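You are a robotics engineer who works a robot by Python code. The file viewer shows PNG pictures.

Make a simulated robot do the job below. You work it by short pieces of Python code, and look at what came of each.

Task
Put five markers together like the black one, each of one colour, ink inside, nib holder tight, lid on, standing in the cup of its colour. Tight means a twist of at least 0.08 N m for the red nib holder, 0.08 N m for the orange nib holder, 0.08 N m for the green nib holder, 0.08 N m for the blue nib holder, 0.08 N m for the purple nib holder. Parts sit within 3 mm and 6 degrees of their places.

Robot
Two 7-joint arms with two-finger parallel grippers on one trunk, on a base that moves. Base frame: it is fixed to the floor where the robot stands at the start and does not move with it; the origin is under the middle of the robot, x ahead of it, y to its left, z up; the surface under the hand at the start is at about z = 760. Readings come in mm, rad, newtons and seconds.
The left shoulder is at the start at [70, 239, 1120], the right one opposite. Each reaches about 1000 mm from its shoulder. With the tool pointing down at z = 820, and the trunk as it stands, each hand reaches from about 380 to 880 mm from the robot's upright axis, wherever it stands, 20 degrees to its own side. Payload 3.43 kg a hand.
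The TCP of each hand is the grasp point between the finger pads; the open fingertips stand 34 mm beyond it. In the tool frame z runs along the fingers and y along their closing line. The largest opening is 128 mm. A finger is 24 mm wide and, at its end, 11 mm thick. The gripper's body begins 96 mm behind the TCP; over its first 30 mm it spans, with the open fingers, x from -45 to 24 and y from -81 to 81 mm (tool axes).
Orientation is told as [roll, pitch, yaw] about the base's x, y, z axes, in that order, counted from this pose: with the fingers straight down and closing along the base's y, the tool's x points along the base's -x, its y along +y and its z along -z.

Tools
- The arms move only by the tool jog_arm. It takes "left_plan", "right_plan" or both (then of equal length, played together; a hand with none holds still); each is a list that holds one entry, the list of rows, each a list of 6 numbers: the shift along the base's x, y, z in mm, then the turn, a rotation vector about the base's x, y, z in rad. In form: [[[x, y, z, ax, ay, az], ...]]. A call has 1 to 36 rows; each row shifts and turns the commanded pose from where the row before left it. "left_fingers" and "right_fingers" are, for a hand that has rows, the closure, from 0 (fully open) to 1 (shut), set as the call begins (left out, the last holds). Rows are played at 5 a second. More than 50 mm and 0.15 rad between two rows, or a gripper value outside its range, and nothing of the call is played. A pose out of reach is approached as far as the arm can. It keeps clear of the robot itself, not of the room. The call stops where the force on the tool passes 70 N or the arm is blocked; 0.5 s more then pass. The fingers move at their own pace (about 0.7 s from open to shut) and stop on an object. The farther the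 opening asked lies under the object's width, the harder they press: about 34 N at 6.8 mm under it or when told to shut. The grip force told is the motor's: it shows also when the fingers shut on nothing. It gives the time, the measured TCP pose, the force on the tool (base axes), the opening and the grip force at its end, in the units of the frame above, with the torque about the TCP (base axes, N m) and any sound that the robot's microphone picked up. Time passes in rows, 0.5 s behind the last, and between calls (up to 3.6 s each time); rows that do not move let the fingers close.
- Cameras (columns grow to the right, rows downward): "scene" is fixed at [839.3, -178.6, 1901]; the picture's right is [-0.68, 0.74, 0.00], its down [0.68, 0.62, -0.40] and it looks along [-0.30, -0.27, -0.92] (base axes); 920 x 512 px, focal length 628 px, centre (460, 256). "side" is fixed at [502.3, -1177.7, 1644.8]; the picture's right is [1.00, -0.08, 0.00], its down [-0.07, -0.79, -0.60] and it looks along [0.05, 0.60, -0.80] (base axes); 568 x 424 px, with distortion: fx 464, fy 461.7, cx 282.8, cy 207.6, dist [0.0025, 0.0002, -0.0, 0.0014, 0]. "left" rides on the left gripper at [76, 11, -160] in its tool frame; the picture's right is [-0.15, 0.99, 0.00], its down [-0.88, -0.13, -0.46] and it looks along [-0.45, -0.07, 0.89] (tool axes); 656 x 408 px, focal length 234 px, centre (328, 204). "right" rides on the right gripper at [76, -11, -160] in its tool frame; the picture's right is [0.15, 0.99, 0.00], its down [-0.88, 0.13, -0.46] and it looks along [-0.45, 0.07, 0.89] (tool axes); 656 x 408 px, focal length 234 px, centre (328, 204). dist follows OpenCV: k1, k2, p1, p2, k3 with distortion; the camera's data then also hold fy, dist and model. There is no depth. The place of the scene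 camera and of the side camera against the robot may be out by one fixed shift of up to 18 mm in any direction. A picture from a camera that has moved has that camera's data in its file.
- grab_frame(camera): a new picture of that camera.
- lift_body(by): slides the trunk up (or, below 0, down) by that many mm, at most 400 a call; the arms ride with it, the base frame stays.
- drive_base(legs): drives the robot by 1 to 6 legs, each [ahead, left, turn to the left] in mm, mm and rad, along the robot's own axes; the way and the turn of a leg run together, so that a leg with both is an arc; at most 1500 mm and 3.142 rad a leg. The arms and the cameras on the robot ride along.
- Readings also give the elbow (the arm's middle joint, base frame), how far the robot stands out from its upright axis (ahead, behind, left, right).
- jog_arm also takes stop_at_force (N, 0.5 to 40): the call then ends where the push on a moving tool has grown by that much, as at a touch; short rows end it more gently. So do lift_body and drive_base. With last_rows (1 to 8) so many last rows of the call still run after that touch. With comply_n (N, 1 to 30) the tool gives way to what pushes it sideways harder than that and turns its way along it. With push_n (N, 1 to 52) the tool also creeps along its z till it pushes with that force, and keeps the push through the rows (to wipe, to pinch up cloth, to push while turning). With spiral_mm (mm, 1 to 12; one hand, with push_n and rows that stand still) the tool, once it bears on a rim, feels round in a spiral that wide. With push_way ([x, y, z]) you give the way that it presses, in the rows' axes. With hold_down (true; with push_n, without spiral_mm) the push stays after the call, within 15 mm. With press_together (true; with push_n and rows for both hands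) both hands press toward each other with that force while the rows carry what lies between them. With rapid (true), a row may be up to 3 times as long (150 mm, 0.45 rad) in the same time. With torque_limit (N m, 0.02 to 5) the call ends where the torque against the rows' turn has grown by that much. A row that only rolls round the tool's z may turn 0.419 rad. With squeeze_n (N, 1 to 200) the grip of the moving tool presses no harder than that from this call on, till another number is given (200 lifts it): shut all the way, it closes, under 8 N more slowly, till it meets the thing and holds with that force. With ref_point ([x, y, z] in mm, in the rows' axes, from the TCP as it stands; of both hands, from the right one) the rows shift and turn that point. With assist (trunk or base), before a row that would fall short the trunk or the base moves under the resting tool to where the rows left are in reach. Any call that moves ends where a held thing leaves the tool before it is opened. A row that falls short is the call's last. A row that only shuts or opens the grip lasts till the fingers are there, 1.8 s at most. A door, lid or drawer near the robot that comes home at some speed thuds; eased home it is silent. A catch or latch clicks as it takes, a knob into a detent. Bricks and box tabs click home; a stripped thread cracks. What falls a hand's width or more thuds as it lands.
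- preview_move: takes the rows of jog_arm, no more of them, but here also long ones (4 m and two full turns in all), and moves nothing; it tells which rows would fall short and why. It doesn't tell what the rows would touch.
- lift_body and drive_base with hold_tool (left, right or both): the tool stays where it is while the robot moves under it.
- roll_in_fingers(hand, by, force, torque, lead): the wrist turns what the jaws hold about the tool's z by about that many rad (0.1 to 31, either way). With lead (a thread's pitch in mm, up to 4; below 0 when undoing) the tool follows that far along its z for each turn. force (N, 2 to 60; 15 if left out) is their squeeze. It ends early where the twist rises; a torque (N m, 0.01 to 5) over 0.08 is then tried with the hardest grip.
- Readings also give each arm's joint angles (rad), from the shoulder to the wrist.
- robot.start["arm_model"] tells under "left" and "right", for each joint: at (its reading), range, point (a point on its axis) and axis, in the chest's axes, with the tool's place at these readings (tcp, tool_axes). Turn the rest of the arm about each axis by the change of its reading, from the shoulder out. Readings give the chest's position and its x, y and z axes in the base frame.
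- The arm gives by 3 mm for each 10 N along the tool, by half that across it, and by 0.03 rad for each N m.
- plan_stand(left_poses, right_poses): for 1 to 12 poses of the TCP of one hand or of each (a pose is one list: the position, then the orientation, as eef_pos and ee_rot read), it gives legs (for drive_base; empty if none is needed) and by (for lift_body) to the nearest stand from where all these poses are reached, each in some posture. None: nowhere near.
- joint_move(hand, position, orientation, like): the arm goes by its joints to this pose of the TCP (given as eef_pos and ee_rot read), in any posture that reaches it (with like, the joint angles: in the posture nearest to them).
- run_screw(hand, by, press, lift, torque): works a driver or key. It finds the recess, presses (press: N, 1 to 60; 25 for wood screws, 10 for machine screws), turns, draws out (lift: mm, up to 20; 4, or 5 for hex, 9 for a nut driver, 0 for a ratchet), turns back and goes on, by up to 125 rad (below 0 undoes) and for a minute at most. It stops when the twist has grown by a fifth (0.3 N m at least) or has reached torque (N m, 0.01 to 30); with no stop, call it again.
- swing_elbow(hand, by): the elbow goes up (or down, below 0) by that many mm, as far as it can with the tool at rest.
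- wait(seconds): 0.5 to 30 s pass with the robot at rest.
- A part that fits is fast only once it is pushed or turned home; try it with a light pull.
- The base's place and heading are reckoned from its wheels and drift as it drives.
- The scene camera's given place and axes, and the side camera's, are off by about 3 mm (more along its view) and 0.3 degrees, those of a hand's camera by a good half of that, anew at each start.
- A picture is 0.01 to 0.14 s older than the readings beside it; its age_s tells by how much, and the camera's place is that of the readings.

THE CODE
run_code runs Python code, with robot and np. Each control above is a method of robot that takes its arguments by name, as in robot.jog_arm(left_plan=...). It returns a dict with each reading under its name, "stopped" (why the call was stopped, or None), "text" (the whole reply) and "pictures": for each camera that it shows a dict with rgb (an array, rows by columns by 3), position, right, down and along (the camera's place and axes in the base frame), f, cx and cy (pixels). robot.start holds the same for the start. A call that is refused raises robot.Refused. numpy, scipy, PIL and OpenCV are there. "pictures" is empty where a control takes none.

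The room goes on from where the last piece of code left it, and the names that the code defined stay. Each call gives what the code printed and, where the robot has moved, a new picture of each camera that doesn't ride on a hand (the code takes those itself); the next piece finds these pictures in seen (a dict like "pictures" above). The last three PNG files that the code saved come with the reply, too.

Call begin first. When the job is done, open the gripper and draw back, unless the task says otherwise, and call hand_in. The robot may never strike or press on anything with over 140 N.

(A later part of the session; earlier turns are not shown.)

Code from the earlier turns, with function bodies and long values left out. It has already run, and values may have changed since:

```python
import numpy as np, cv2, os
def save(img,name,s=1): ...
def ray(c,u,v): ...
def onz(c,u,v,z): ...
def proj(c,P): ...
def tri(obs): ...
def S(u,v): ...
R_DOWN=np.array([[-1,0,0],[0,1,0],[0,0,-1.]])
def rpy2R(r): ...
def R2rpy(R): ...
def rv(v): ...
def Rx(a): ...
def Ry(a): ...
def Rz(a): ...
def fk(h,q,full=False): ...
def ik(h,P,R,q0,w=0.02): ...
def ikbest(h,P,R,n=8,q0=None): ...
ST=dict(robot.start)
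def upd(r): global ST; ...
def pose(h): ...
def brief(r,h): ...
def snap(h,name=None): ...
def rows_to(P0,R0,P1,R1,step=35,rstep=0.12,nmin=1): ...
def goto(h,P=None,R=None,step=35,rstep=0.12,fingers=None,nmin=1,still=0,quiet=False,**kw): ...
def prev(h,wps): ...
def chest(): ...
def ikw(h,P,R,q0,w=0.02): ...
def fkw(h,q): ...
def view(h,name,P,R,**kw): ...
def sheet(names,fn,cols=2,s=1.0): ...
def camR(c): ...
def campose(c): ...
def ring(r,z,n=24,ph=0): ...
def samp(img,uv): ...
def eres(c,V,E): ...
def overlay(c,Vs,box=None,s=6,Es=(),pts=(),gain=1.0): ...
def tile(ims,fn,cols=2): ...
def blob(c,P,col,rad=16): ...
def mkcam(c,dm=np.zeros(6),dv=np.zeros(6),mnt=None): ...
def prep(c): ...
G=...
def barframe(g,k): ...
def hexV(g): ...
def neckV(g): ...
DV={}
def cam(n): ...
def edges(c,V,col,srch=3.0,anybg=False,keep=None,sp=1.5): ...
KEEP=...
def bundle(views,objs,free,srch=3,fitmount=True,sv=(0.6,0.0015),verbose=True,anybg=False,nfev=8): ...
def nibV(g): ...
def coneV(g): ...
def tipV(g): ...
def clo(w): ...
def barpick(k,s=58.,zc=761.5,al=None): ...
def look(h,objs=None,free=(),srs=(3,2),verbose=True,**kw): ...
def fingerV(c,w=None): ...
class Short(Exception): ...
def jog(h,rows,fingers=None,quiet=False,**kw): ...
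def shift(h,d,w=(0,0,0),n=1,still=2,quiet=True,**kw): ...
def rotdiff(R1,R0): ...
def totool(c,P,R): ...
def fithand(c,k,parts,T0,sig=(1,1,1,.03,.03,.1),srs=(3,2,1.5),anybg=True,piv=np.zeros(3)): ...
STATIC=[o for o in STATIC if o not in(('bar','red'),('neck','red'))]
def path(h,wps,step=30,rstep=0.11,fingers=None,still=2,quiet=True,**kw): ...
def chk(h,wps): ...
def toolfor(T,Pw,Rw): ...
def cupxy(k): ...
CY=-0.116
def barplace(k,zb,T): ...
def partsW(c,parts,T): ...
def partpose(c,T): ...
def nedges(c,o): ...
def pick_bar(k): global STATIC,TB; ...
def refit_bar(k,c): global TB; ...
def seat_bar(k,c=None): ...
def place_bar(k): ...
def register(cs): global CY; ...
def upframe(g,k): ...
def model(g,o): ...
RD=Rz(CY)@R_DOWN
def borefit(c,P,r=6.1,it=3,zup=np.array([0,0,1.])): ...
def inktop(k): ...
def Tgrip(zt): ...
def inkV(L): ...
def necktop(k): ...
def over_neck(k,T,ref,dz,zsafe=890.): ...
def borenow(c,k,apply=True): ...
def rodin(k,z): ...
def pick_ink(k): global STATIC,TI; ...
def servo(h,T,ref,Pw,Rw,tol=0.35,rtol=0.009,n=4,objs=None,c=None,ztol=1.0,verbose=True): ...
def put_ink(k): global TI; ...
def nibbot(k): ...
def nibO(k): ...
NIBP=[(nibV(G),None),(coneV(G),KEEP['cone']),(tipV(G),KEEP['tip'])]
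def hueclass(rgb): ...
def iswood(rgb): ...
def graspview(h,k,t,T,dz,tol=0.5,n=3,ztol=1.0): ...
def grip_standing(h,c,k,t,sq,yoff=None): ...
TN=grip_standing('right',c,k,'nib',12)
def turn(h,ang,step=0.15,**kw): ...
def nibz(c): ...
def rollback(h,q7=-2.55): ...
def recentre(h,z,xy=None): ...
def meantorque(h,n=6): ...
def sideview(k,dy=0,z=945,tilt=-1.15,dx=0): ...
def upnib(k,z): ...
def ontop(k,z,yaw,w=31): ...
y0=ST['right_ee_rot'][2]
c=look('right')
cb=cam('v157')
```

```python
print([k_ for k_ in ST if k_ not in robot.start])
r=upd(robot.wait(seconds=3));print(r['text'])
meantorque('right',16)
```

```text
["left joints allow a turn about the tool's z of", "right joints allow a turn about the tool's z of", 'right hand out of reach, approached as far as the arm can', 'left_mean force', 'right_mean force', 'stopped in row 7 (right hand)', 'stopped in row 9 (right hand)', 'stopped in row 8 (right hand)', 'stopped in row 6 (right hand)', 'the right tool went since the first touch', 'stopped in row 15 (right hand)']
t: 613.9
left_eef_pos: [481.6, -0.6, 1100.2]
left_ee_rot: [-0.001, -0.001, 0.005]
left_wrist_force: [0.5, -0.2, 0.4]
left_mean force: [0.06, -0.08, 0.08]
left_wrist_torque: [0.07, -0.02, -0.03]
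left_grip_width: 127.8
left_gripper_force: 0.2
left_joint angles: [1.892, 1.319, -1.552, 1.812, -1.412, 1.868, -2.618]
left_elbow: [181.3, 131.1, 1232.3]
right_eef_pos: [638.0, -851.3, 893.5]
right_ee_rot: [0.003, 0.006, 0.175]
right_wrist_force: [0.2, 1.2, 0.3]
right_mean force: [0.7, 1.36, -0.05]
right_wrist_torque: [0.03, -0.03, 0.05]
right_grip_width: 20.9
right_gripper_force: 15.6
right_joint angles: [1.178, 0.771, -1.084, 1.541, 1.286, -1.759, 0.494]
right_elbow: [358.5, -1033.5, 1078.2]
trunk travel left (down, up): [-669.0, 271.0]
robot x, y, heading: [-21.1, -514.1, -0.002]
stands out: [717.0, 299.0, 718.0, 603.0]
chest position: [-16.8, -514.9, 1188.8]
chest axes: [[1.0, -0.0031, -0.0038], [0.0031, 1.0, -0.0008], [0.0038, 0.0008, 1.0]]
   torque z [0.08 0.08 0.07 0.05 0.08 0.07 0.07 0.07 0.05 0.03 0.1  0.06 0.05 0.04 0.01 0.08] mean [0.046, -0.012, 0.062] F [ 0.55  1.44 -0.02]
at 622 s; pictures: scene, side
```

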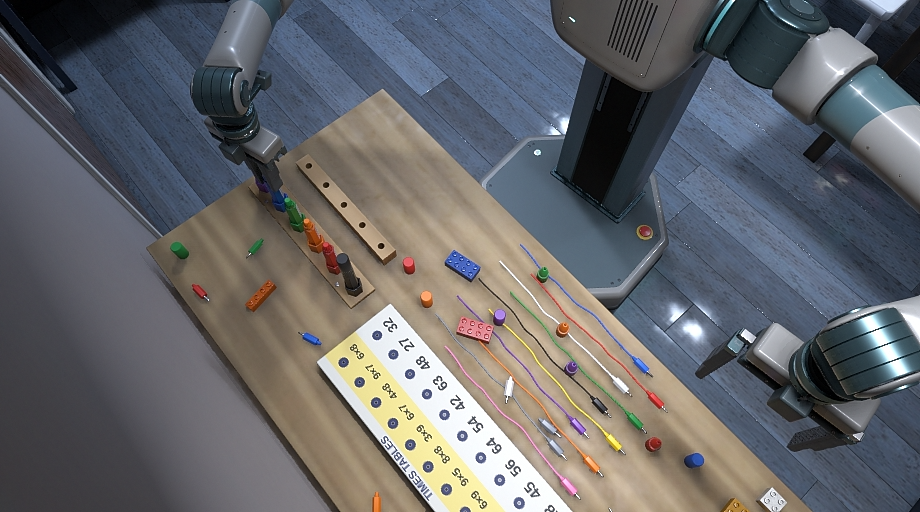

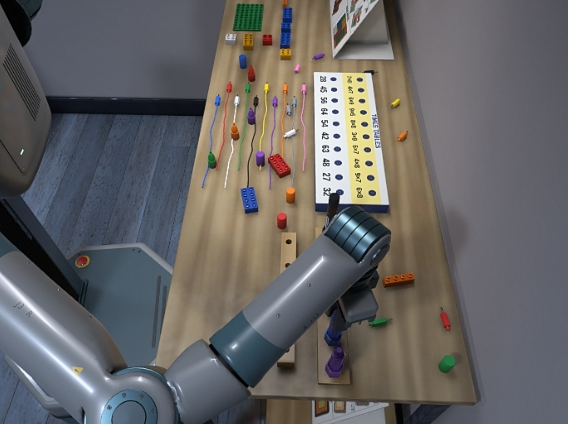

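```python
jog('right',[[0]*6]*5,fingers=1,squeeze_n=28)
y0=ST['right_ee_rot'][2]
for i in range(14):
    r=jog('right',[[0,0,0,0,0,-0.003]]+[[0]*6],quiet=True)
    print(i,'yaw',round(ST['right_ee_rot'][2]-y0,3),'T',r['right_wrist_torque'][2],'gf',r['right_gripper_force'],end='')
    t=(meantorque('right',4)*4+r['right_wrist_torque'][2])/5
    if t>0.135: break
```

```text
right pos [ 638.2 -851.2  893.5] rot [0.004, 0.006, 0.175] F [-0.2, 1.1, 0.3] T [0.02, 0.02, 0.08] w 20.8 gf 26.7 stop None
0 yaw -0.002 T 0.14 gf 26.0   torque z [0.12 0.1  0.1  0.09] mean [0.08, -0.055, 0.103] F [1.08 2.2  0.  ]
1 yaw -0.005 T 0.11 gf 26.4   torque z [0.05 0.11 0.08 0.1 ] mean [0.055, -0.05, 0.085] F [0.95 1.85 0.07]
2 yaw -0.005 T 0.09 gf 26.3   torque z [0.13 0.09 0.11 0.09] mean [0.08, -0.028, 0.105] F [ 0.92  2.3  -0.1 ]
3 yaw -0.008 T 0.12 gf 26.7   torque z [0.09 0.1  0.09 0.11] mean [0.015, 0.02, 0.098] F [-0.28  0.8  -0.22]
4 yaw -0.008 T 0.11 gf 26.1   torque z [0.1  0.08 0.08 0.08] mean [0.005, 0.03, 0.085] F [0.28 1.33 0.35]
5 yaw -0.014 T 0.12 gf 26.4   torque z [0.08 0.09 0.12 0.11] mean [-0.065, -0.032, 0.1] F [ 0.8  -0.5  -0.33]
6 yaw -0.015 T 0.11 gf 26.1   torque z [0.09 0.06 0.06 0.12] mean [-0.095, -0.055, 0.082] F [ 0.62 -0.88 -0.03]
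7 yaw -0.023 T 0.08 gf 26.2   torque z [0.07 0.09 0.09 0.13] mean [0.065, -0.045, 0.095] F [1.18 1.95 0.03]
8 yaw -0.023 T 0.09 gf 26.4   torque z [0.11 0.12 0.11 0.09] mean [0.057, 0.023, 0.107] F [ 0.43  0.77 -0.22]
9 yaw -0.029 T 0.1 gf 26.2   torque z [0.08 0.08 0.08 0.1 ] mean [-0.018, 0.015, 0.085] F [-0.65  0.23  2.5 ]
10 yaw -0.032 T 0.11 gf 26.3   torque z [0.12 0.07 0.09 0.1 ] mean [0.06, -0.06, 0.095] F [ 0.82  1.33 -0.1 ]
11 yaw -0.036 T 0.08 gf 26.3   torque z [0.11 0.06 0.08 0.12] mean [-0.008, -0.02, 0.092] F [-0.05  1.    2.02]
12 yaw -0.035 T 0.07 gf 26.0   torque z [0.09 0.05 0.04 0.08] mean [0.018, -0.005, 0.065] F [-0.6   1.33  1.53]
13 yaw -0.042 T 0.12 gf 25.8   torque z [0.14 0.1  0.08 0.09] mean [0.008, 0.03, 0.103] F [-0.05  0.4   2.02]
at 659 s; pictures: scene, side
```

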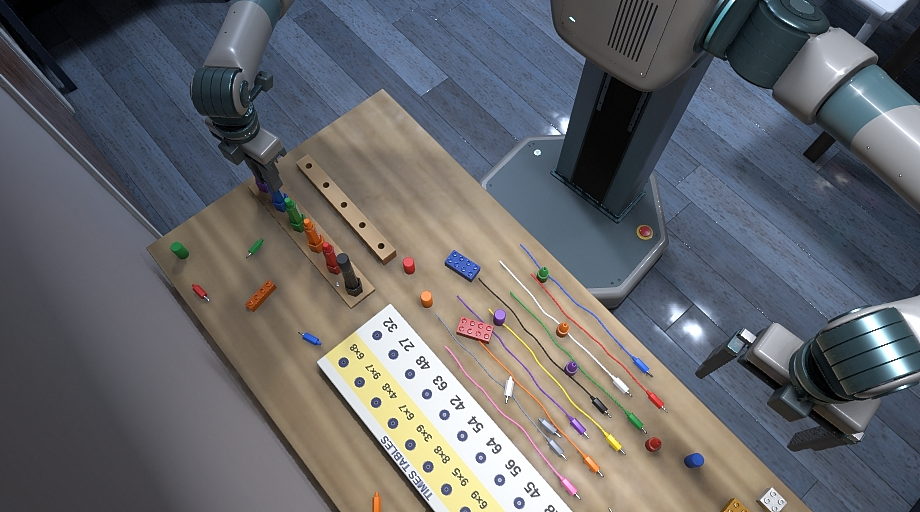

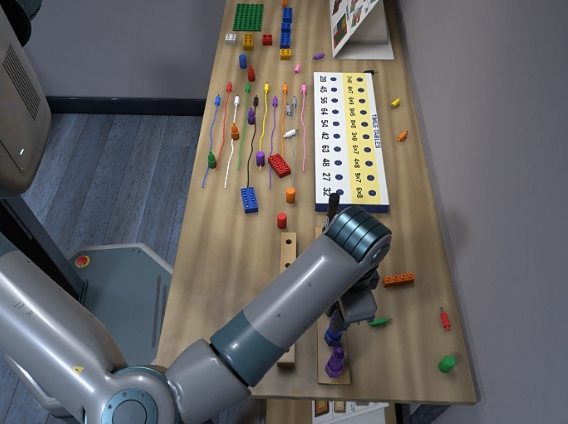

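```python
jog('right',[[0]*6]*4,fingers=clo(34),squeeze_n=12)
shift('right',(0,0,75),n=3)
r=upd(robot.swing_elbow(hand='right',by=120));print(r['right_elbow'],r['right_joint angles'],r['stopped'])
c=sideview('blue',z=950)
uv=proj(c,[*cupxy('blue'),865]);bx=[uv[0]-35,uv[1]-60,uv[0]+35,uv[1]+70]
cb=cam('v153');uv=proj(cb,[*cupxy('blue'),865]);bx0=[uv[0]-35,uv[1]-60,uv[0]+35,uv[1]+70]
tile([overlay(cb,[],box=bx0,s=7,gain=1.5),overlay(c,[],box=bx,s=7,gain=1.5),overlay(c,upnib('blue',854.9)+[model(G,('up','blue'))],box=bx,s=7,gain=1.5)],'o1.png',3)
```

```text
right pos [ 639.1 -851.2  892.7] rot [0.003, 0.008, 0.133] F [-0.1, 1.4, 0.0] T [0.03, 0.01, 0.02] w 34.6 gf 0.0 stop None
[361.1, -1043.8, 1257.7] [1.824, 0.801, -1.927, 1.552, 1.756, -1.407, 0.565] None
v159 P [ 637.21 -851.34  950.23] rpy [-0.0069, -1.1488, -0.1119] dv [-0.99  0.62 -0.16] n 141 med 0.35
at 666 s; pictures: scene, side, o1.png
```

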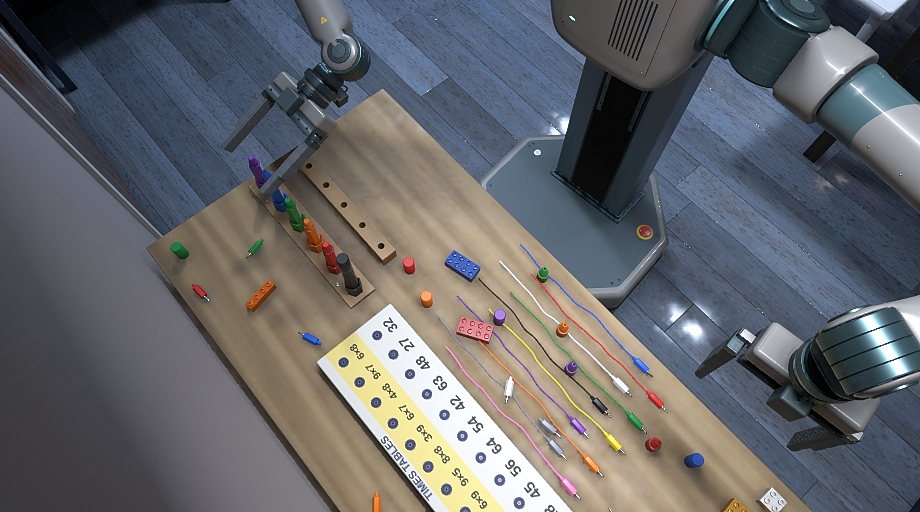

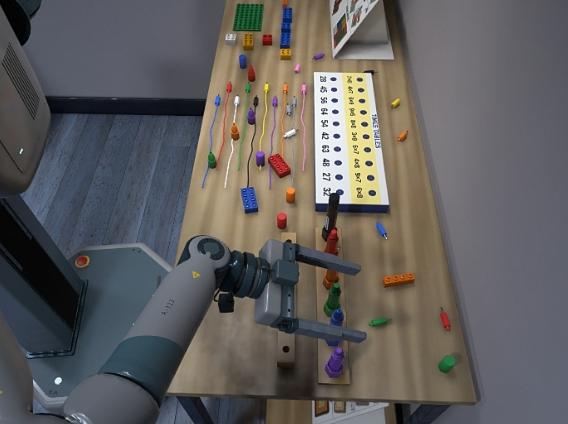

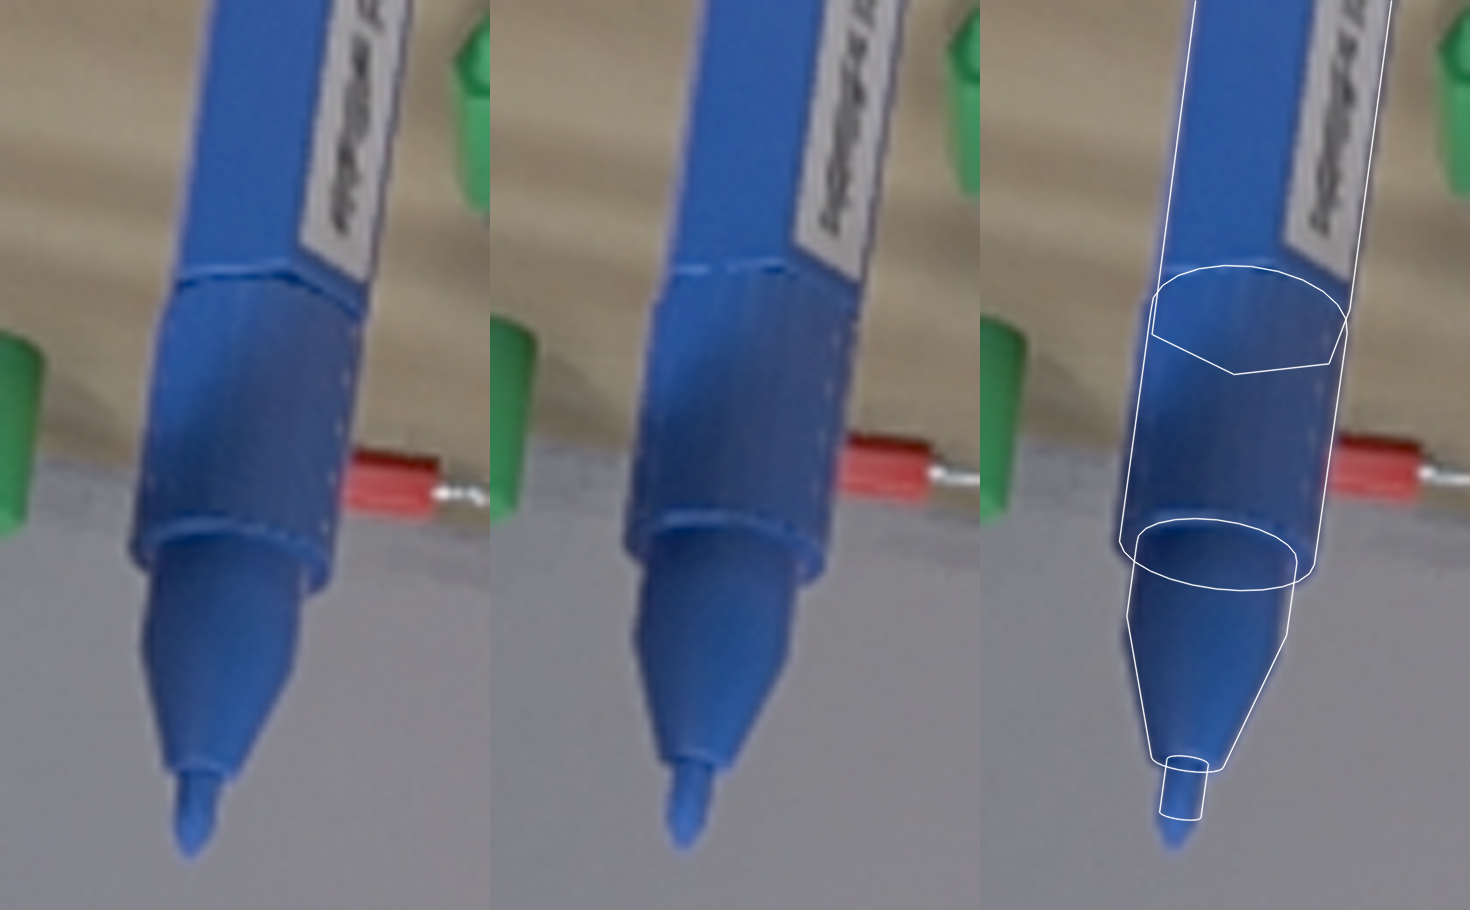

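```python
def pick_nib(k,yaw=None):
    global TN
    yaw=CY if yaw is None else yaw
    T=Tgrip(34+5.);P,R=toolfor(T,nibbot(k)+[0,0,72],Rz(yaw));P0,R0=pose('right')
    wps=[((P0[0],P0[1],max(P0[2],985)),R0),((560,-720,985),RD),((P[0]+30,P[1]-40,950),R),(P,R)]
    chk('right',wps+[(P-[0,0,72],R)]);path('right',wps,fingers=clo(38))
    c=graspview('right',k,'nib',T,64,tol=1.0,n=2,ztol=2)
    r=shift('right',c['d']-[0,0,64],n=10,stop_at_force=3);assert not r['stopped']
    c=graspview('right',k,'nib',T,0,tol=0.45)
    save(overlay(c,[model(G,o) for o in nibO(k)]+fingerV(c),box=[270,110,390,230],s=5,gain=1.6,Es=[E for o,E in c['Es']]),'o0.png')
    TN=grip_standing('right',c,k,'nib',12)
def set_nib(k):
    c=over_neck(k,TN,(0,0,0),35,zsafe=935)
    old=necktop(k)
    c=look('right',objs=STATIC+[('up',k)],free=['upx'+k,'upy'+k]);print('barrel top moved',necktop(k)-old)
    if np.linalg.norm(necktop(k)-old)>1.5: G['upx'+k],G['upy'+k]=old[:2]
    else: G['upx'+k],G['upy'+k]=(old[:2]+necktop(k)[:2])/2
    c=servo('right',TN,(0,0,0),necktop(k)+[0,0,17],Rz(CY),c=c,tol=0.7,n=2)
    r=shift('right',(0,0,-14),n=7,still=2,stop_at_force=2.5);assert not r['stopped']
    c=servo('right',TN,(0,0,0),necktop(k)+[0,0,3],Rz(CY),tol=0.4,n=3)
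    r=shift('right',(0,0,-12),n=14,still=0,stop_at_force=3)
    c=look('right');p=nibz(c)
    if p[2]>861.3:
        r=jog('right',[[0]*6]*8,push_n=5,spiral_mm=2)
        c=look('right');p=nibz(c)
    save(overlay(c,partsW(c,NIBP,TN)+[model(G,o) for o in[('up',k),('upneck',k)]],box=[285,100,385,230],s=5,gain=1.4),'o1.png')
    assert 858.5<p[2]<861.3
    return c
k='green';pick_nib(k);c=set_nib(k)
```

```text
v160 part [ 401.79 -364.24] err [-0.65  0.54 -7.44] [0.0004, 0.0022, -0.0] edges 21
   v161 part [ 401.82 -364.96] err [ 0.79 -0.77 -0.86] [0.0, 0.0017, -0.0] edges 19
   v162 part [ 401.56 -365.06] err [-0.17 -0.19  0.01] [-0.0001, 0.0009, 0.0] edges 17
   v163 part [ 401.48 -365.14] err [0.27 1.62 0.28] [-0.0001, 0.0024, 0.0] edges 12
Traceback (most recent call last):
  File "code58", line 30, in <module>
    k='green';pick_nib(k);c=set_nib(k)
              ~~~~~~~~^^^
  File "code58", line 10, in pick_nib
    c=graspview('right',k,'nib',T,0,tol=0.45)
  File "code41", line 23, in graspview
    print('  ',c['name'],'part',tgt[:2],'err',d,np.round(w,4).tolist(),'edges',ne);assert ne>=15
                                                                                          ^^^^^^
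AssertionError
at 678 s; pictures: scene, side
```

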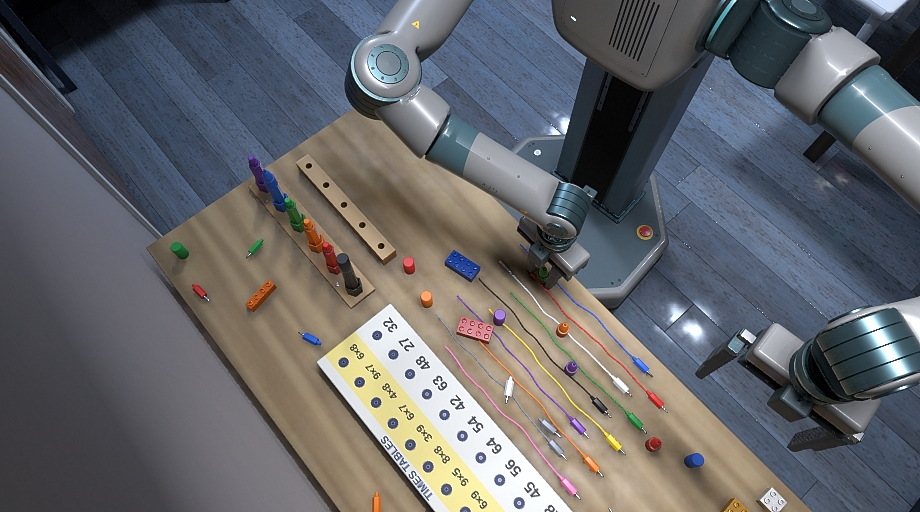

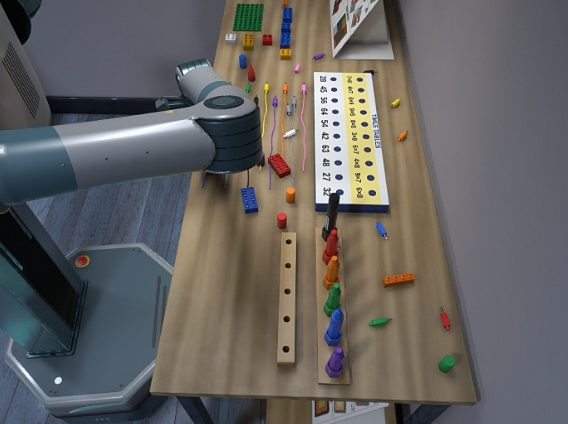

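```python
G['nibr']=10.5
def tipV(g): return np.vstack([ring(2.2,46),ring(2.2,51.5),ring(0.6,55.,8)])
NIBP=[(nibV(G),None),(coneV(G),KEEP['cone']),(tipV(G),KEEP['tip'])]
def graspview(h,k,t,T,dz,tol=0.5,n=3,ztol=1.0,anybg=True):
    O=nibO(k) if t=='nib' else [('lid',k)];fr=[t+'x'+k,t+'y'+k]
    for i in range(n+1):
        c=look(h,objs=[o for o in STATIC if o not in O]+O,free=fr,srs=(4,3),verbose=False)
        if anybg:
            dv=DV.get(c['name'],np.zeros(6)).copy()
            for sr in(3,2): Es=bundle([c['name']],O,fr,sr,fitmount=False,verbose=False,anybg=True,sv=(0.6,0.0015))
            n_=c['name'];c=cam(n_);c['name']=n_;c['Es']=Es.get(n_,[])
        ne=sum(nedges(c,o) for o in O)
        tgt=np.array([G[fr[0]],G[fr[1]],G['zt']+dz]);p,Rr=partpose(c,T);d=tgt-p;w=np.cross(Rr[:,2],[0,0,1.])
        print('  ',c['name'],'part',tgt[:2],'err',d,np.round(w,4).tolist(),'edges',ne);assert ne>=12
        if (np.linalg.norm(d[:2])<tol and abs(d[2])<ztol and np.abs(w).max()<0.008) or i==n: break
        if np.abs(w).max()<0.006: w=np.zeros(3)
        dd=d-(rv(w)@(p-c['P'])-(p-c['P']))
        if np.linalg.norm(dd)<2 and not w.any(): dd*=0.75
        shift(h,dd,w,n=max(1,int(np.ceil(np.linalg.norm(dd)/12))))
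    c['d']=d
    return c
T=Tgrip(39.)
c=graspview('right',k,'nib',T,0,tol=0.45)
save(overlay(c,[model(G,o) for o in nibO(k)]+fingerV(c),box=[270,110,390,230],s=8,gain=1.6,Es=[E for o,E in c['Es']]),'o0.png')
```

```text
v164 part [ 402.1  -365.92] err [1.31 0.95 0.56] [-0.0011, 0.0016, 0.0] edges 19
   v165 part [ 401.68 -365.49] err [-0.36  0.43 -0.35] [-0.0013, 0.0009, 0.0] edges 21
   v166 part [ 401.45 -364.99] err [-0.67  0.93 -0.39] [-0.0013, 0.0011, 0.0] edges 20
   v167 part [ 401.47 -364.24] err [-0.02  0.53  0.51] [-0.001, 0.0018, 0.0] edges 18
at 680 s; pictures: scene, side, o0.png
```

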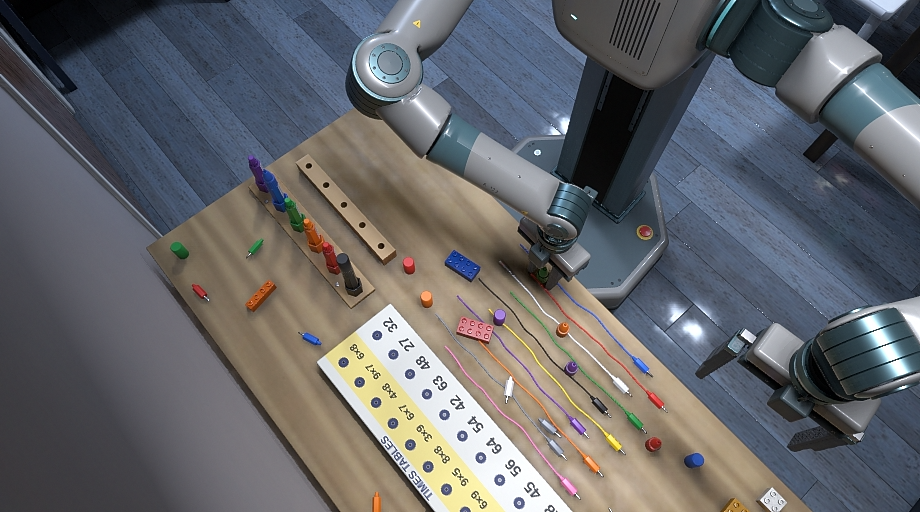

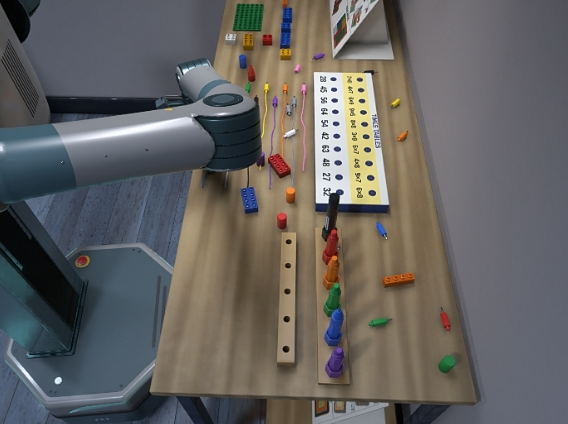

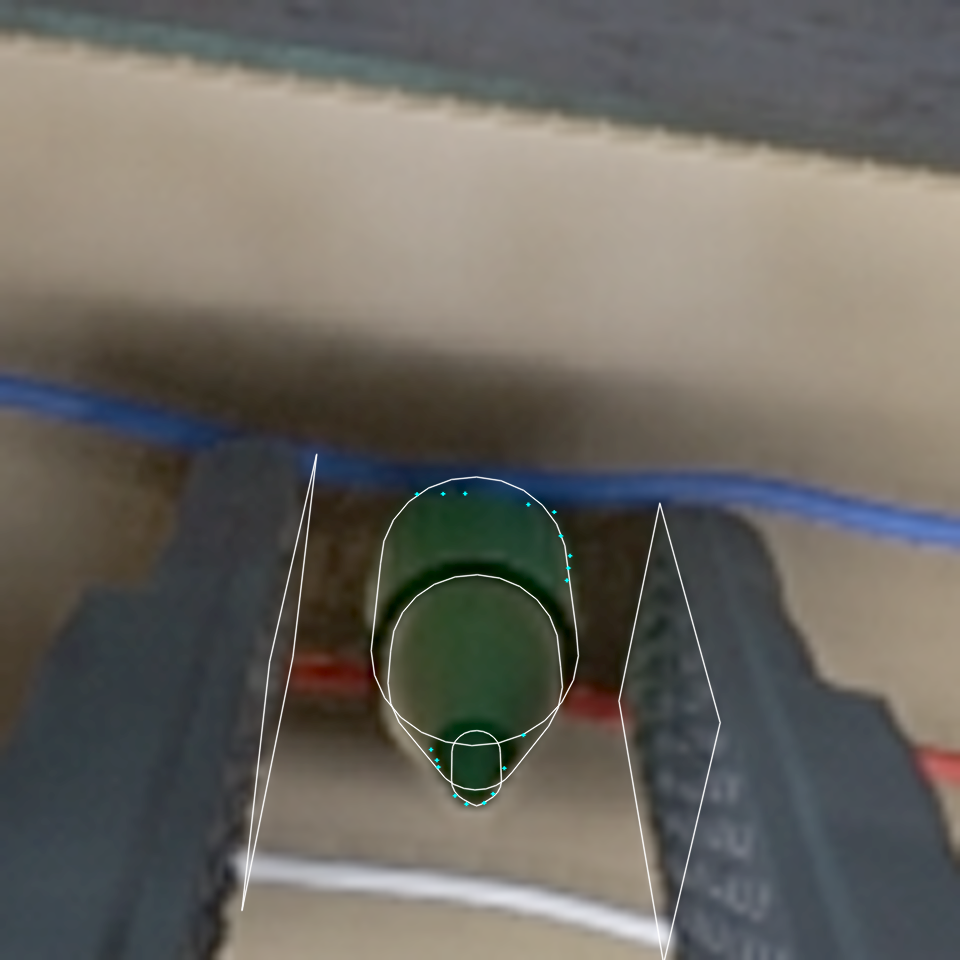

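```python
TN=grip_standing('right',c,k,'nib',12)
c=set_nib(k)
```

```text
in tool [ 0.09  0.12 38.49] [   -1.63     1.16 -1000.  ]
right pos [ 401.5 -364.4  798.9] rot [0.001, 0.001, -0.121] F [0.3, 0.6, -0.1] T [0.01, 0.0, 0.01] w 21.2 gf 10.9 stop None
right pos [ 401.3 -363.4  818.1] rot [0.001, -0.001, -0.121] F [0.2, -0.3, 0.6] T [0.03, 0.01, 0.0] w 21.2 gf 9.9 stop None
v168 P [ 644.36 -789.6   936.73] rpy [-0.0003, -0.0006, -0.1103] dv [-1.02 -0.15  0.35] n 272 med 0.14
v169 P [ 644.36 -789.6   936.76] rpy [-0.0003, -0.0006, -0.1102] dv [-1.02 -0.15  0.37] n 286 med 0.13
barrel top moved [-0.11 -0.41  0.  ]
  servo v169 err [ -0.36  -1.19 -16.96] [0.0002, -0.0011, -0.0053] n 286
  servo v170 err [ 0.31 -0.09 -1.98] [0.0005, 0.0006, -0.005] n 284
  servo v171 err [-0.31  0.5   0.67] [-0.0001, -0.0002, -0.0052] n 287
  servo v172 err [-1.29  1.54 -0.29] [0.0004, 0.0, -0.005] n 303
  servo v173 err [-0.43 -0.15  0.59] [0.0005, -0.0001, -0.0053] n 301
  servo v174 err [ 0.77 -0.34  0.49] [0.0004, -0.0004, -0.0052] n 299
  servo v175 err [-0.25  0.34  0.12] [0.0008, -0.0001, -0.005] n 298
   !! stopped in row 10 (right hand): the force on the tool changed by as much as was asked; the commanded pose now lies on the row's line, as far along as the tool got
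right pos [ 644.2 -791.8  898.9] rot [-0.002, -0.001, -0.111] F [-0.3, -0.2, -0.1] T [-0.02, 0.02, -0.01] w 21.2 gf 10.3 stop stopped in row 10 (right hand): the force on the tool changed by as much as was asked; the commanded pose now lies on the row's line, as far along as the tool got
v176 P [ 643.84 -791.21  899.78] rpy [-0.0014, 0.0005, -0.1105] dv [-0.51  0.4   0.81] n 311 med 0.17
   nib [ 643.68 -791.65  861.29] off [-0.33  0.26] tilt [0.0023, 0.0011] q7 0.935
at 698 s; pictures: scene, side, o1.png
```

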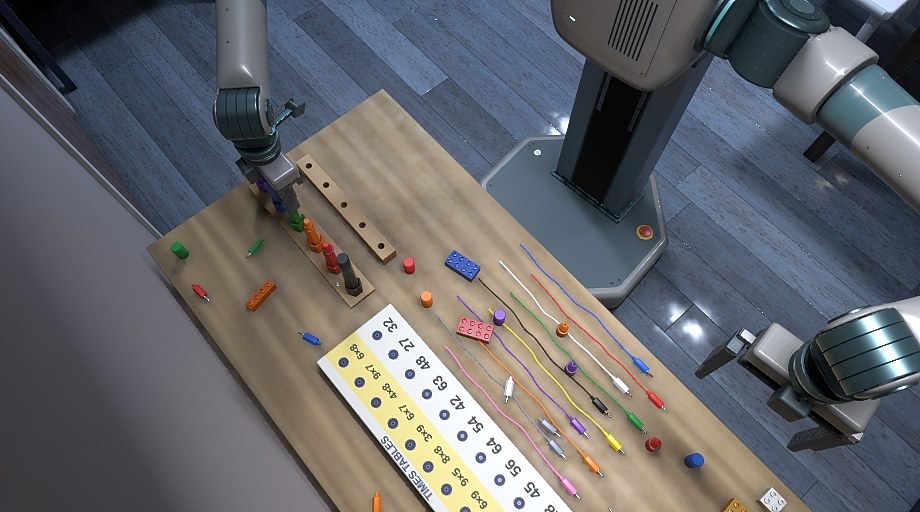

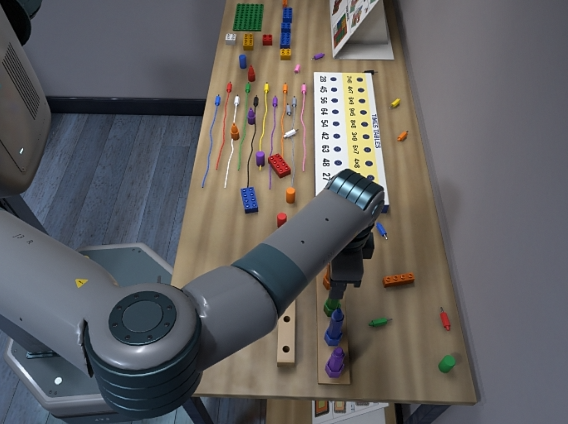

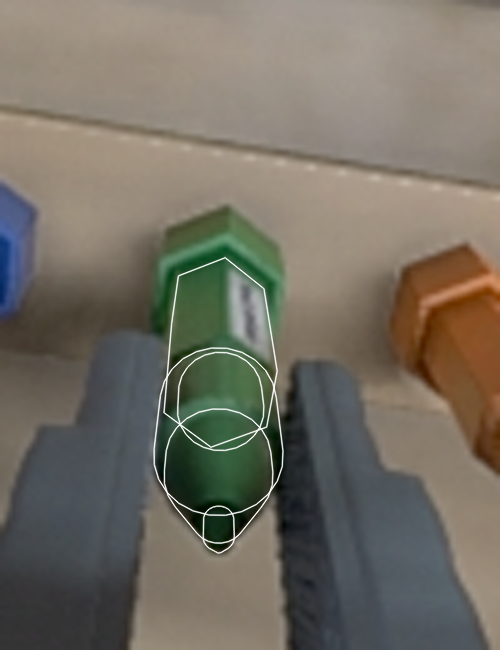

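```python
def yawnow(): return ST['right_ee_rot'][2]
def wrap(a): return (a+np.pi)%(2*np.pi)-np.pi
TOT={}
def stroke(k,a,step,**kw):
    y0=yawnow();r=turn('right',a,step=step,quiet=True,**kw)
    d=(y0-yawnow())%(2*np.pi)
    if d>a+0.3: d-=2*np.pi
    TOT[k]=TOT.get(k,0)+d
    print('  turned %.2f total %.2f z %.1f F %s Tz %.2f'%(d,TOT[k],ST['right_eef_pos'][2],ST['right_wrist_force'],ST['right_wrist_torque'][2]))
    return r
def regrip(k,q7=-2.45):
    rollback('right',q7)
    if ST['right_elbow'][2]<1150: upd(robot.swing_elbow(hand='right',by=60))
    recentre('right',859.6-min(TOT[k],18.8)*1.5/6.283+39)
    jog('right',[[0]*6]*6,fingers=1,squeeze_n=14,quiet=True);assert 20<ST['right_grip_width']<22
def screw(k):
    TOT[k]=0
    r=stroke(k,2.5-ST['right_joint angles'][6],0.12,push_n=4,torque_limit=0.1);assert not r['stopped']
    for i in range(3):
        regrip(k);r=stroke(k,4.9,0.15,push_n=3,torque_limit=0.1);assert not r['stopped']
    regrip(k,-2.0)
    r=stroke(k,17.7-TOT[k],0.07,push_n=3,torque_limit=0.09)
def snug(k,nmax=26):
    hi=0
    for i in range(nmax):
        r=stroke(k,0.1,0.025,push_n=2)
        t=(meantorque('right',3)*3+r['right_wrist_torque'][2])/4
        if t>0.07: hi+=1
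        if hi>=3 or t>0.14: break
screw(k);snug(k)
```

```text
turned 1.56 total 1.56 z 900.6 F [1.2, 0.0, 4.5] Tz 0.01
   recentre [ 0.34 -0.82  1.17] [0.0057, -0.0011, 0.0]
  turned 4.91 total 6.47 z 896.3 F [0.5, 0.4, 3.2] Tz 0.00
   recentre [ 0.77 -0.89  2.05] [0.0121, -0.0023, 0.0]
  turned 4.90 total 11.37 z 895.1 F [-0.3, -0.1, 3.1] Tz 0.00
   recentre [ 0.24 -0.85  2.85] [0.0006, 0.0009, 0.0]
  turned 4.90 total 16.27 z 893.7 F [-0.3, -0.2, 2.9] Tz 0.08
   recentre [-0.63  0.13  1.36] [-0.0022, 0.0022, 0.0]
  turned 1.43 total 17.70 z 894.6 F [-1.4, -0.3, 3.0] Tz 0.00
  turned 0.10 total 17.80 z 894.6 F [-1.2, -1.6, 2.4] Tz 0.04
   torque z [0.   0.02 0.05] mean [0.0, 0.02, 0.023] F [-0.53 -0.37  2.3 ]
  turned 0.09 total 17.89 z 894.5 F [-0.6, 0.1, 2.2] Tz 0.02
   torque z [-0.01  0.04  0.03] mean [-0.01, 0.03, 0.02] F [-0.53 -0.3   2.37]
  turned 0.10 total 18.00 z 894.5 F [-0.5, -1.1, 0.9] Tz 0.03
   torque z [0.02 0.02 0.  ] mean [-0.003, 0.03, 0.013] F [-1.37 -0.1   2.  ]
  turned 0.10 total 18.10 z 894.5 F [-0.4, 0.3, 1.9] Tz 0.04
   torque z [0.01 0.03 0.03] mean [-0.023, 0.02, 0.023] F [-0.53 -0.43  1.67]
  turned 0.09 total 18.19 z 894.5 F [-0.6, -0.7, 2.4] Tz 0.00
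   torque z [0.01 0.04 0.04] mean [-0.007, 0.007, 0.03] F [-0.83 -1.03  2.67]
  turned 0.10 total 18.30 z 894.4 F [-2.0, -1.2, 1.3] Tz 0.02
   torque z [0.01 0.   0.01] mean [0.007, 0.05, 0.007] F [-1.53 -0.73  2.4 ]
  turned 0.10 total 18.40 z 894.4 F [-1.1, -0.4, 2.8] Tz 0.00
   torque z [0.01 0.02 0.02] mean [-0.003, 0.047, 0.017] F [-0.57 -0.03  2.5 ]
  turned 0.10 total 18.49 z 894.4 F [-0.7, -0.4, 1.5] Tz 0.03
   torque z [0.03 0.06 0.01] mean [-0.02, 0.027, 0.033] F [-0.83 -0.17  2.43]
  turned 0.10 total 18.59 z 894.4 F [-1.7, 1.1, 2.2] Tz 0.09
   torque z [0.09 0.06 0.09] mean [0.12, 0.1, 0.08] F [-2.43  0.8   2.6 ]
  turned 0.10 total 18.69 z 894.3 F [-1.5, 0.1, 2.1] Tz 0.10
   torque z [0.12 0.08 0.09] mean [0.003, 0.007, 0.097] F [-1.43  0.4   2.1 ]
  turned 0.10 total 18.79 z 894.3 F [-2.2, -0.6, 2.2] Tz 0.17
   torque z [0.1  0.11 0.1 ] mean [0.033, 0.007, 0.103] F [-1.   0.3  2.2]
at 792 s; pictures: scene, side
```

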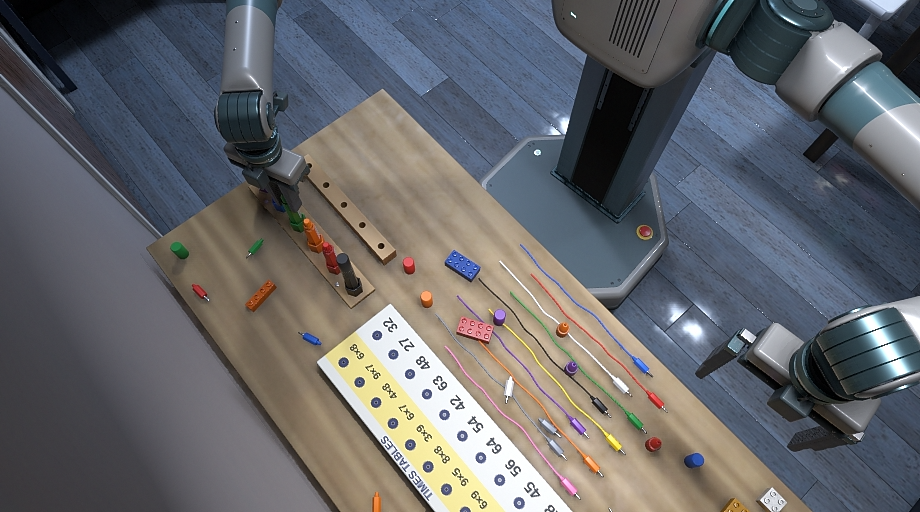

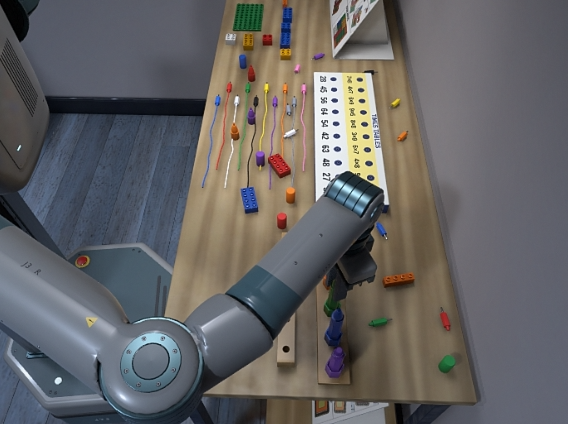

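```python
y0=yawnow()
for i in range(10):
    r=jog('right',[[0,0,0,0,0,0.02]]*2+[[0]*6]*1,quiet=True)
    print(i,'back',round(wrap(yawnow()-y0),3),'T',r['right_wrist_torque'][2],end='')
    t=meantorque('right',4)
TOT[k]-=wrap(yawnow()-y0)
```

```text
0 back 0.035 T 0.02   torque z [0.02 0.   0.04 0.02] mean [0.068, 0.082, 0.02] F [-0.48  0.6   1.77]
1 back 0.07 T 0.01   torque z [-0.01  0.01  0.    0.03] mean [-0.018, -0.012, 0.008] F [-0.55 -0.08  2.12]
2 back 0.111 T 0.01   torque z [-0.01  0.01 -0.02 -0.02] mean [-0.002, 0.048, -0.01] F [-0.8  -0.02 -0.12]
3 back 0.151 T -0.09   torque z [-0.03 -0.03 -0.02 -0.03] mean [0.02, 0.028, -0.028] F [-1.15  0.15  2.33]
4 back 0.196 T -0.08   torque z [-0.11 -0.08 -0.08 -0.07] mean [0.012, 0.05, -0.085] F [-1.23 -0.25 -0.23]
5 back 0.238 T -0.08   torque z [-0.07 -0.06 -0.07 -0.06] mean [0.05, 0.005, -0.065] F [-1.38 -0.03  2.15]
6 back 0.276 T -0.03   torque z [-0.04 -0.03 -0.02 -0.04] mean [0.018, 0.01, -0.032] F [-0.5   0.1   0.08]
7 back 0.317 T -0.13   torque z [-0.1  -0.12 -0.09 -0.12] mean [0.02, 0.0, -0.108] F [0.1  1.07 1.8 ]
8 back 0.354 T -0.11   torque z [-0.11 -0.08 -0.12 -0.11] mean [0.06, -0.028, -0.105] F [0.65 1.43 2.33]
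9 back 0.394 T -0.17   torque z [-0.09 -0.09 -0.13 -0.1 ] mean [0.002, 0.03, -0.103] F [-0.1   0.15  2.45]
at 821 s; pictures: scene, side
```

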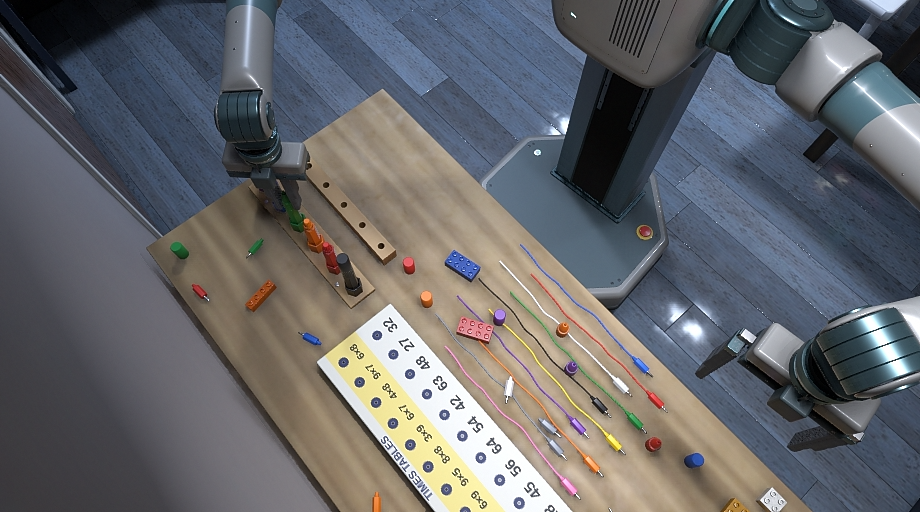

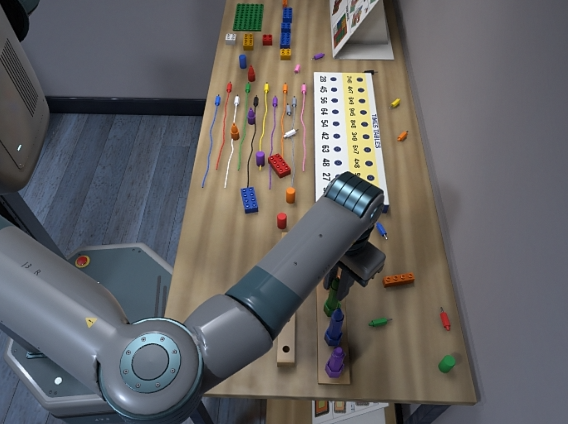

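```python
y1=yawnow()
for i in range(12):
    r=jog('right',[[0,0,0,0,0,0.02]]*2+[[0]*6]*1,quiet=True)
    print(i,'back',round(wrap(yawnow()-y0),3),'T',r['right_wrist_torque'][2],end='')
    t=meantorque('right',4)
    if i>0 and t>-0.045 and tp>-0.045: break
    tp=t
TOT[k]-=wrap(yawnow()-y1)
```

```text
0 back 0.438 T -0.12   torque z [-0.11 -0.12 -0.12 -0.07] mean [0.118, 0.115, -0.105] F [-1.85  1.15  2.55]
1 back 0.476 T -0.09   torque z [-0.11 -0.09 -0.08 -0.1 ] mean [0.105, -0.06, -0.095] F [0.15 1.87 0.02]
2 back 0.516 T -0.09   torque z [-0.08 -0.06 -0.06 -0.07] mean [-0.01, 0.018, -0.068] F [-1.05  0.3   2.02]
3 back 0.558 T -0.05   torque z [-0.07 -0.09 -0.07 -0.06] mean [-0.015, 0.012, -0.073] F [-0.55  0.1   1.75]
4 back 0.599 T -0.08   torque z [-0.1  -0.05 -0.08  0.  ] mean [0.082, -0.085, -0.058] F [0.78 1.25 2.25]
5 back 0.639 T -0.05   torque z [-0.05 -0.02 -0.06  0.  ] mean [0.112, 0.122, -0.032] F [-1.95  1.35  0.12]
6 back 0.671 T -0.01   torque z [-0.01  0.   -0.03 -0.04] mean [0.045, 0.06, -0.02] F [-0.57  0.47  0.2 ]
at 841 s; pictures: scene, side
```

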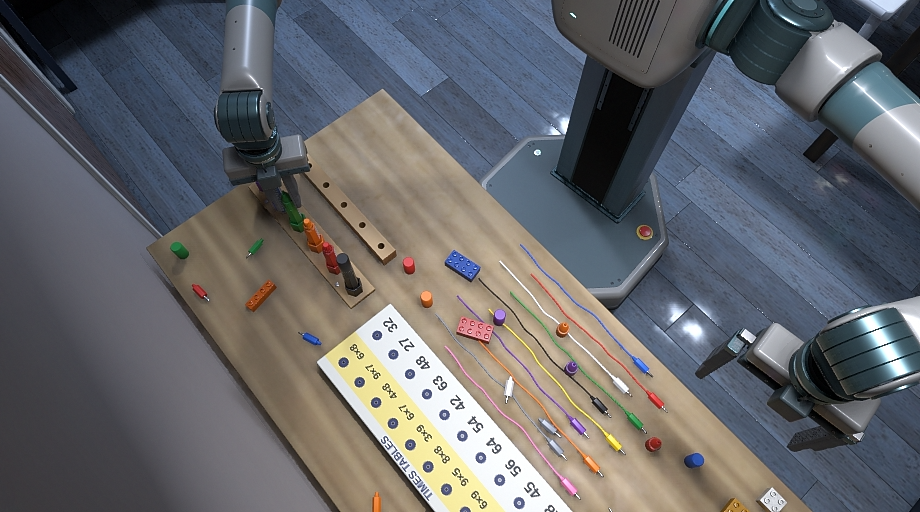

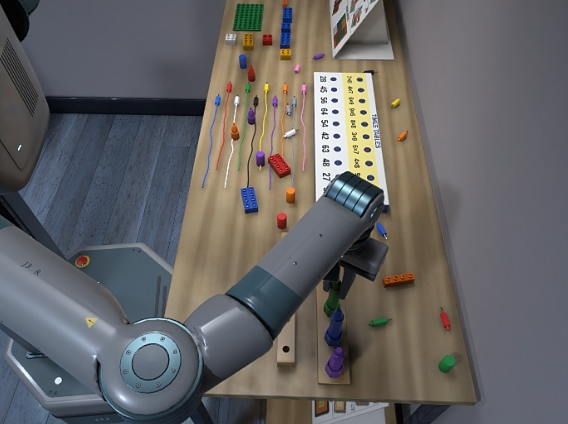

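```python
print(TOT[k])
def snug(k,nmax=30):
    hi=0
    for i in range(nmax):
        r=stroke(k,0.08,0.02,push_n=2)
        t=(meantorque('right',4)*4+r['right_wrist_torque'][2])/5
        hi=hi+1 if t>0.075 else 0
        if hi>=4 or t>0.145: break
    t=meantorque('right',4);print('HELD TWIST',k,t);return t
snug(k)
def leave(k):
    jog('right',[[0]*6]*4,fingers=clo(34),quiet=True)
    shift('right',(0,0,80),n=3)
    if ST['right_elbow'][2]<1200: upd(robot.swing_elbow(hand='right',by=1240-ST['right_elbow'][2]))
    P,R=pose('right');q7=ST['right_joint angles'][6]
    a=q7-0.9;n=int(np.ceil(abs(a)/0.3))
    if n: jog('right',[[0,0,0,0,0,a/n]]*n,quiet=True)
```

```text
18.122555921538755
  turned 0.07 total 18.19 z 893.6 F [-0.2, 0.5, 1.8] Tz 0.03
   torque z [ 0.01  0.02 -0.02 -0.03] mean [0.065, -0.07, -0.005] F [0.55 0.7  2.42]
  turned 0.09 total 18.28 z 893.6 F [0.7, 1.2, 2.1] Tz 0.04
   torque z [0.02 0.02 0.01 0.04] mean [0.1, -0.055, 0.022] F [0.98 1.   2.02]
  turned 0.08 total 18.35 z 893.5 F [0.6, 0.4, 2.4] Tz 0.07
   torque z [0.05 0.02 0.04 0.06] mean [-0.01, 0.04, 0.042] F [-0.22 -0.05  2.58]
  turned 0.08 total 18.43 z 893.5 F [1.8, 0.9, 2.9] Tz 0.07
   torque z [0.1  0.12 0.03 0.09] mean [0.065, -0.08, 0.085] F [0.75 1.4  2.12]
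  turned 0.08 total 18.51 z 893.4 F [0.0, 0.5, 2.6] Tz 0.14
   torque z [0.08 0.09 0.07 0.08] mean [-0.012, 0.02, 0.08] F [-0.12  0.    2.18]
  turned 0.08 total 18.59 z 893.4 F [-0.7, 0.4, 3.2] Tz 0.14
   torque z [0.14 0.11 0.14 0.1 ] mean [0.002, 0.022, 0.122] F [-0.58 -0.12  2.6 ]
  turned 0.08 total 18.67 z 893.3 F [-0.3, 1.5, 3.0] Tz 0.09
   torque z [0.13 0.15 0.12 0.09] mean [0.0, 0.048, 0.122] F [-0.5  -0.28  1.95]
   torque z [0.08 0.11 0.12 0.13] mean [0.012, 0.035, 0.11] F [-0.35 -0.03  2.1 ]
HELD TWIST green 0.11
at 867 s; pictures: scene, side
```

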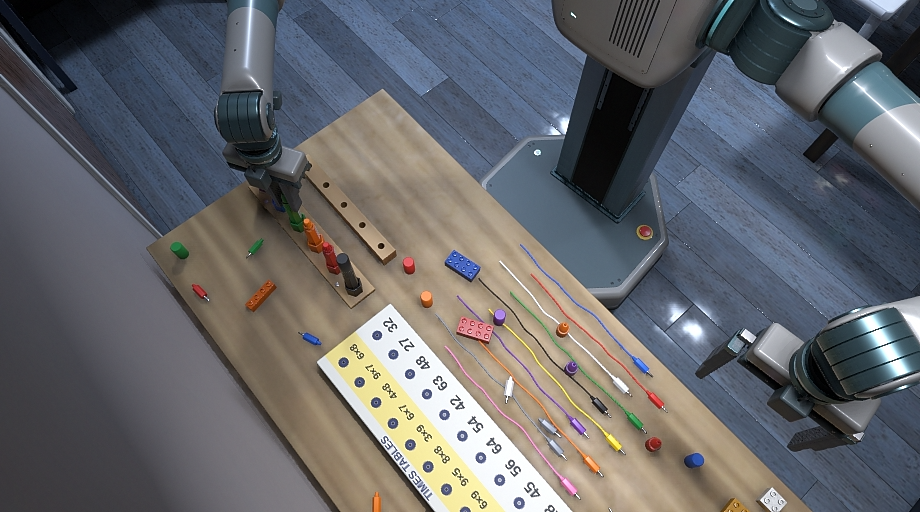

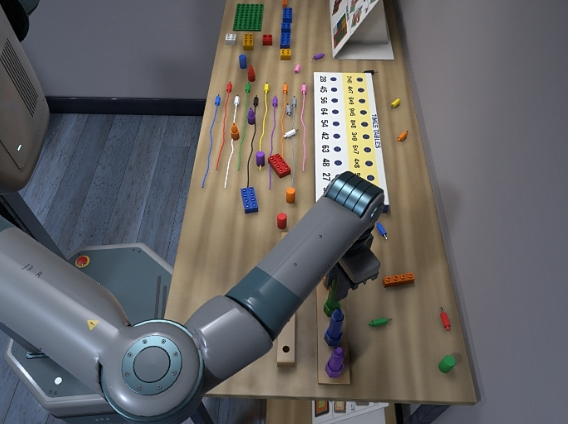

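```python
for i in range(2):
    stroke(k,0.07,0.02,push_n=2);t=meantorque('right',5)
    if t>0.145: break
leave(k)
wps=[((600,-850,1000),RD),((520,-900,1030),RD)]
chk('right',wps);path('right',wps,quiet=False)
# left camera: first views
RL=Rz(CY)@R_DOWN
wps=[((500,-30,960),RL),((520,-10,900),RL)]
chk('left',wps);path('left',wps,quiet=False);print(ST['left_joint angles'],ST['left_elbow'])
c=snap('left','l1');save(c['rgb'],'o1.png',2)
```

```text
turned 0.07 total 18.74 z 893.3 F [0.5, 0.3, 2.2] Tz 0.14
   torque z [0.13 0.1  0.1  0.08 0.11] mean [0.044, 0.062, 0.104] F [-0.56 -0.    2.1 ]
  turned 0.07 total 18.81 z 893.2 F [-1.1, -1.1, 1.4] Tz 0.15
   torque z [0.12 0.11 0.11 0.16 0.16] mean [0.01, 0.034, 0.132] F [-0.4  -0.9   2.54]
right pos [ 519.8 -899.5 1032. ] rot [-0.003, -0.004, -0.117] F [-0.6, 0.5, 0.4] T [0.0, -0.05, 0.01] w 34.0 gf 0.1 stop None
left pos [520.2 -10.6 900.1] rot [0.0, -0.003, -0.113] F [0.1, -0.3, -0.5] T [-0.04, 0.05, 0.03] w 127.8 gf 0.1 stop None
[1.496, 1.272, -1.609, 1.772, -1.616, 1.464, -2.751] [207.5, 122.5, 1173.5]
at 883 s; pictures: scene, side, o1.png
```

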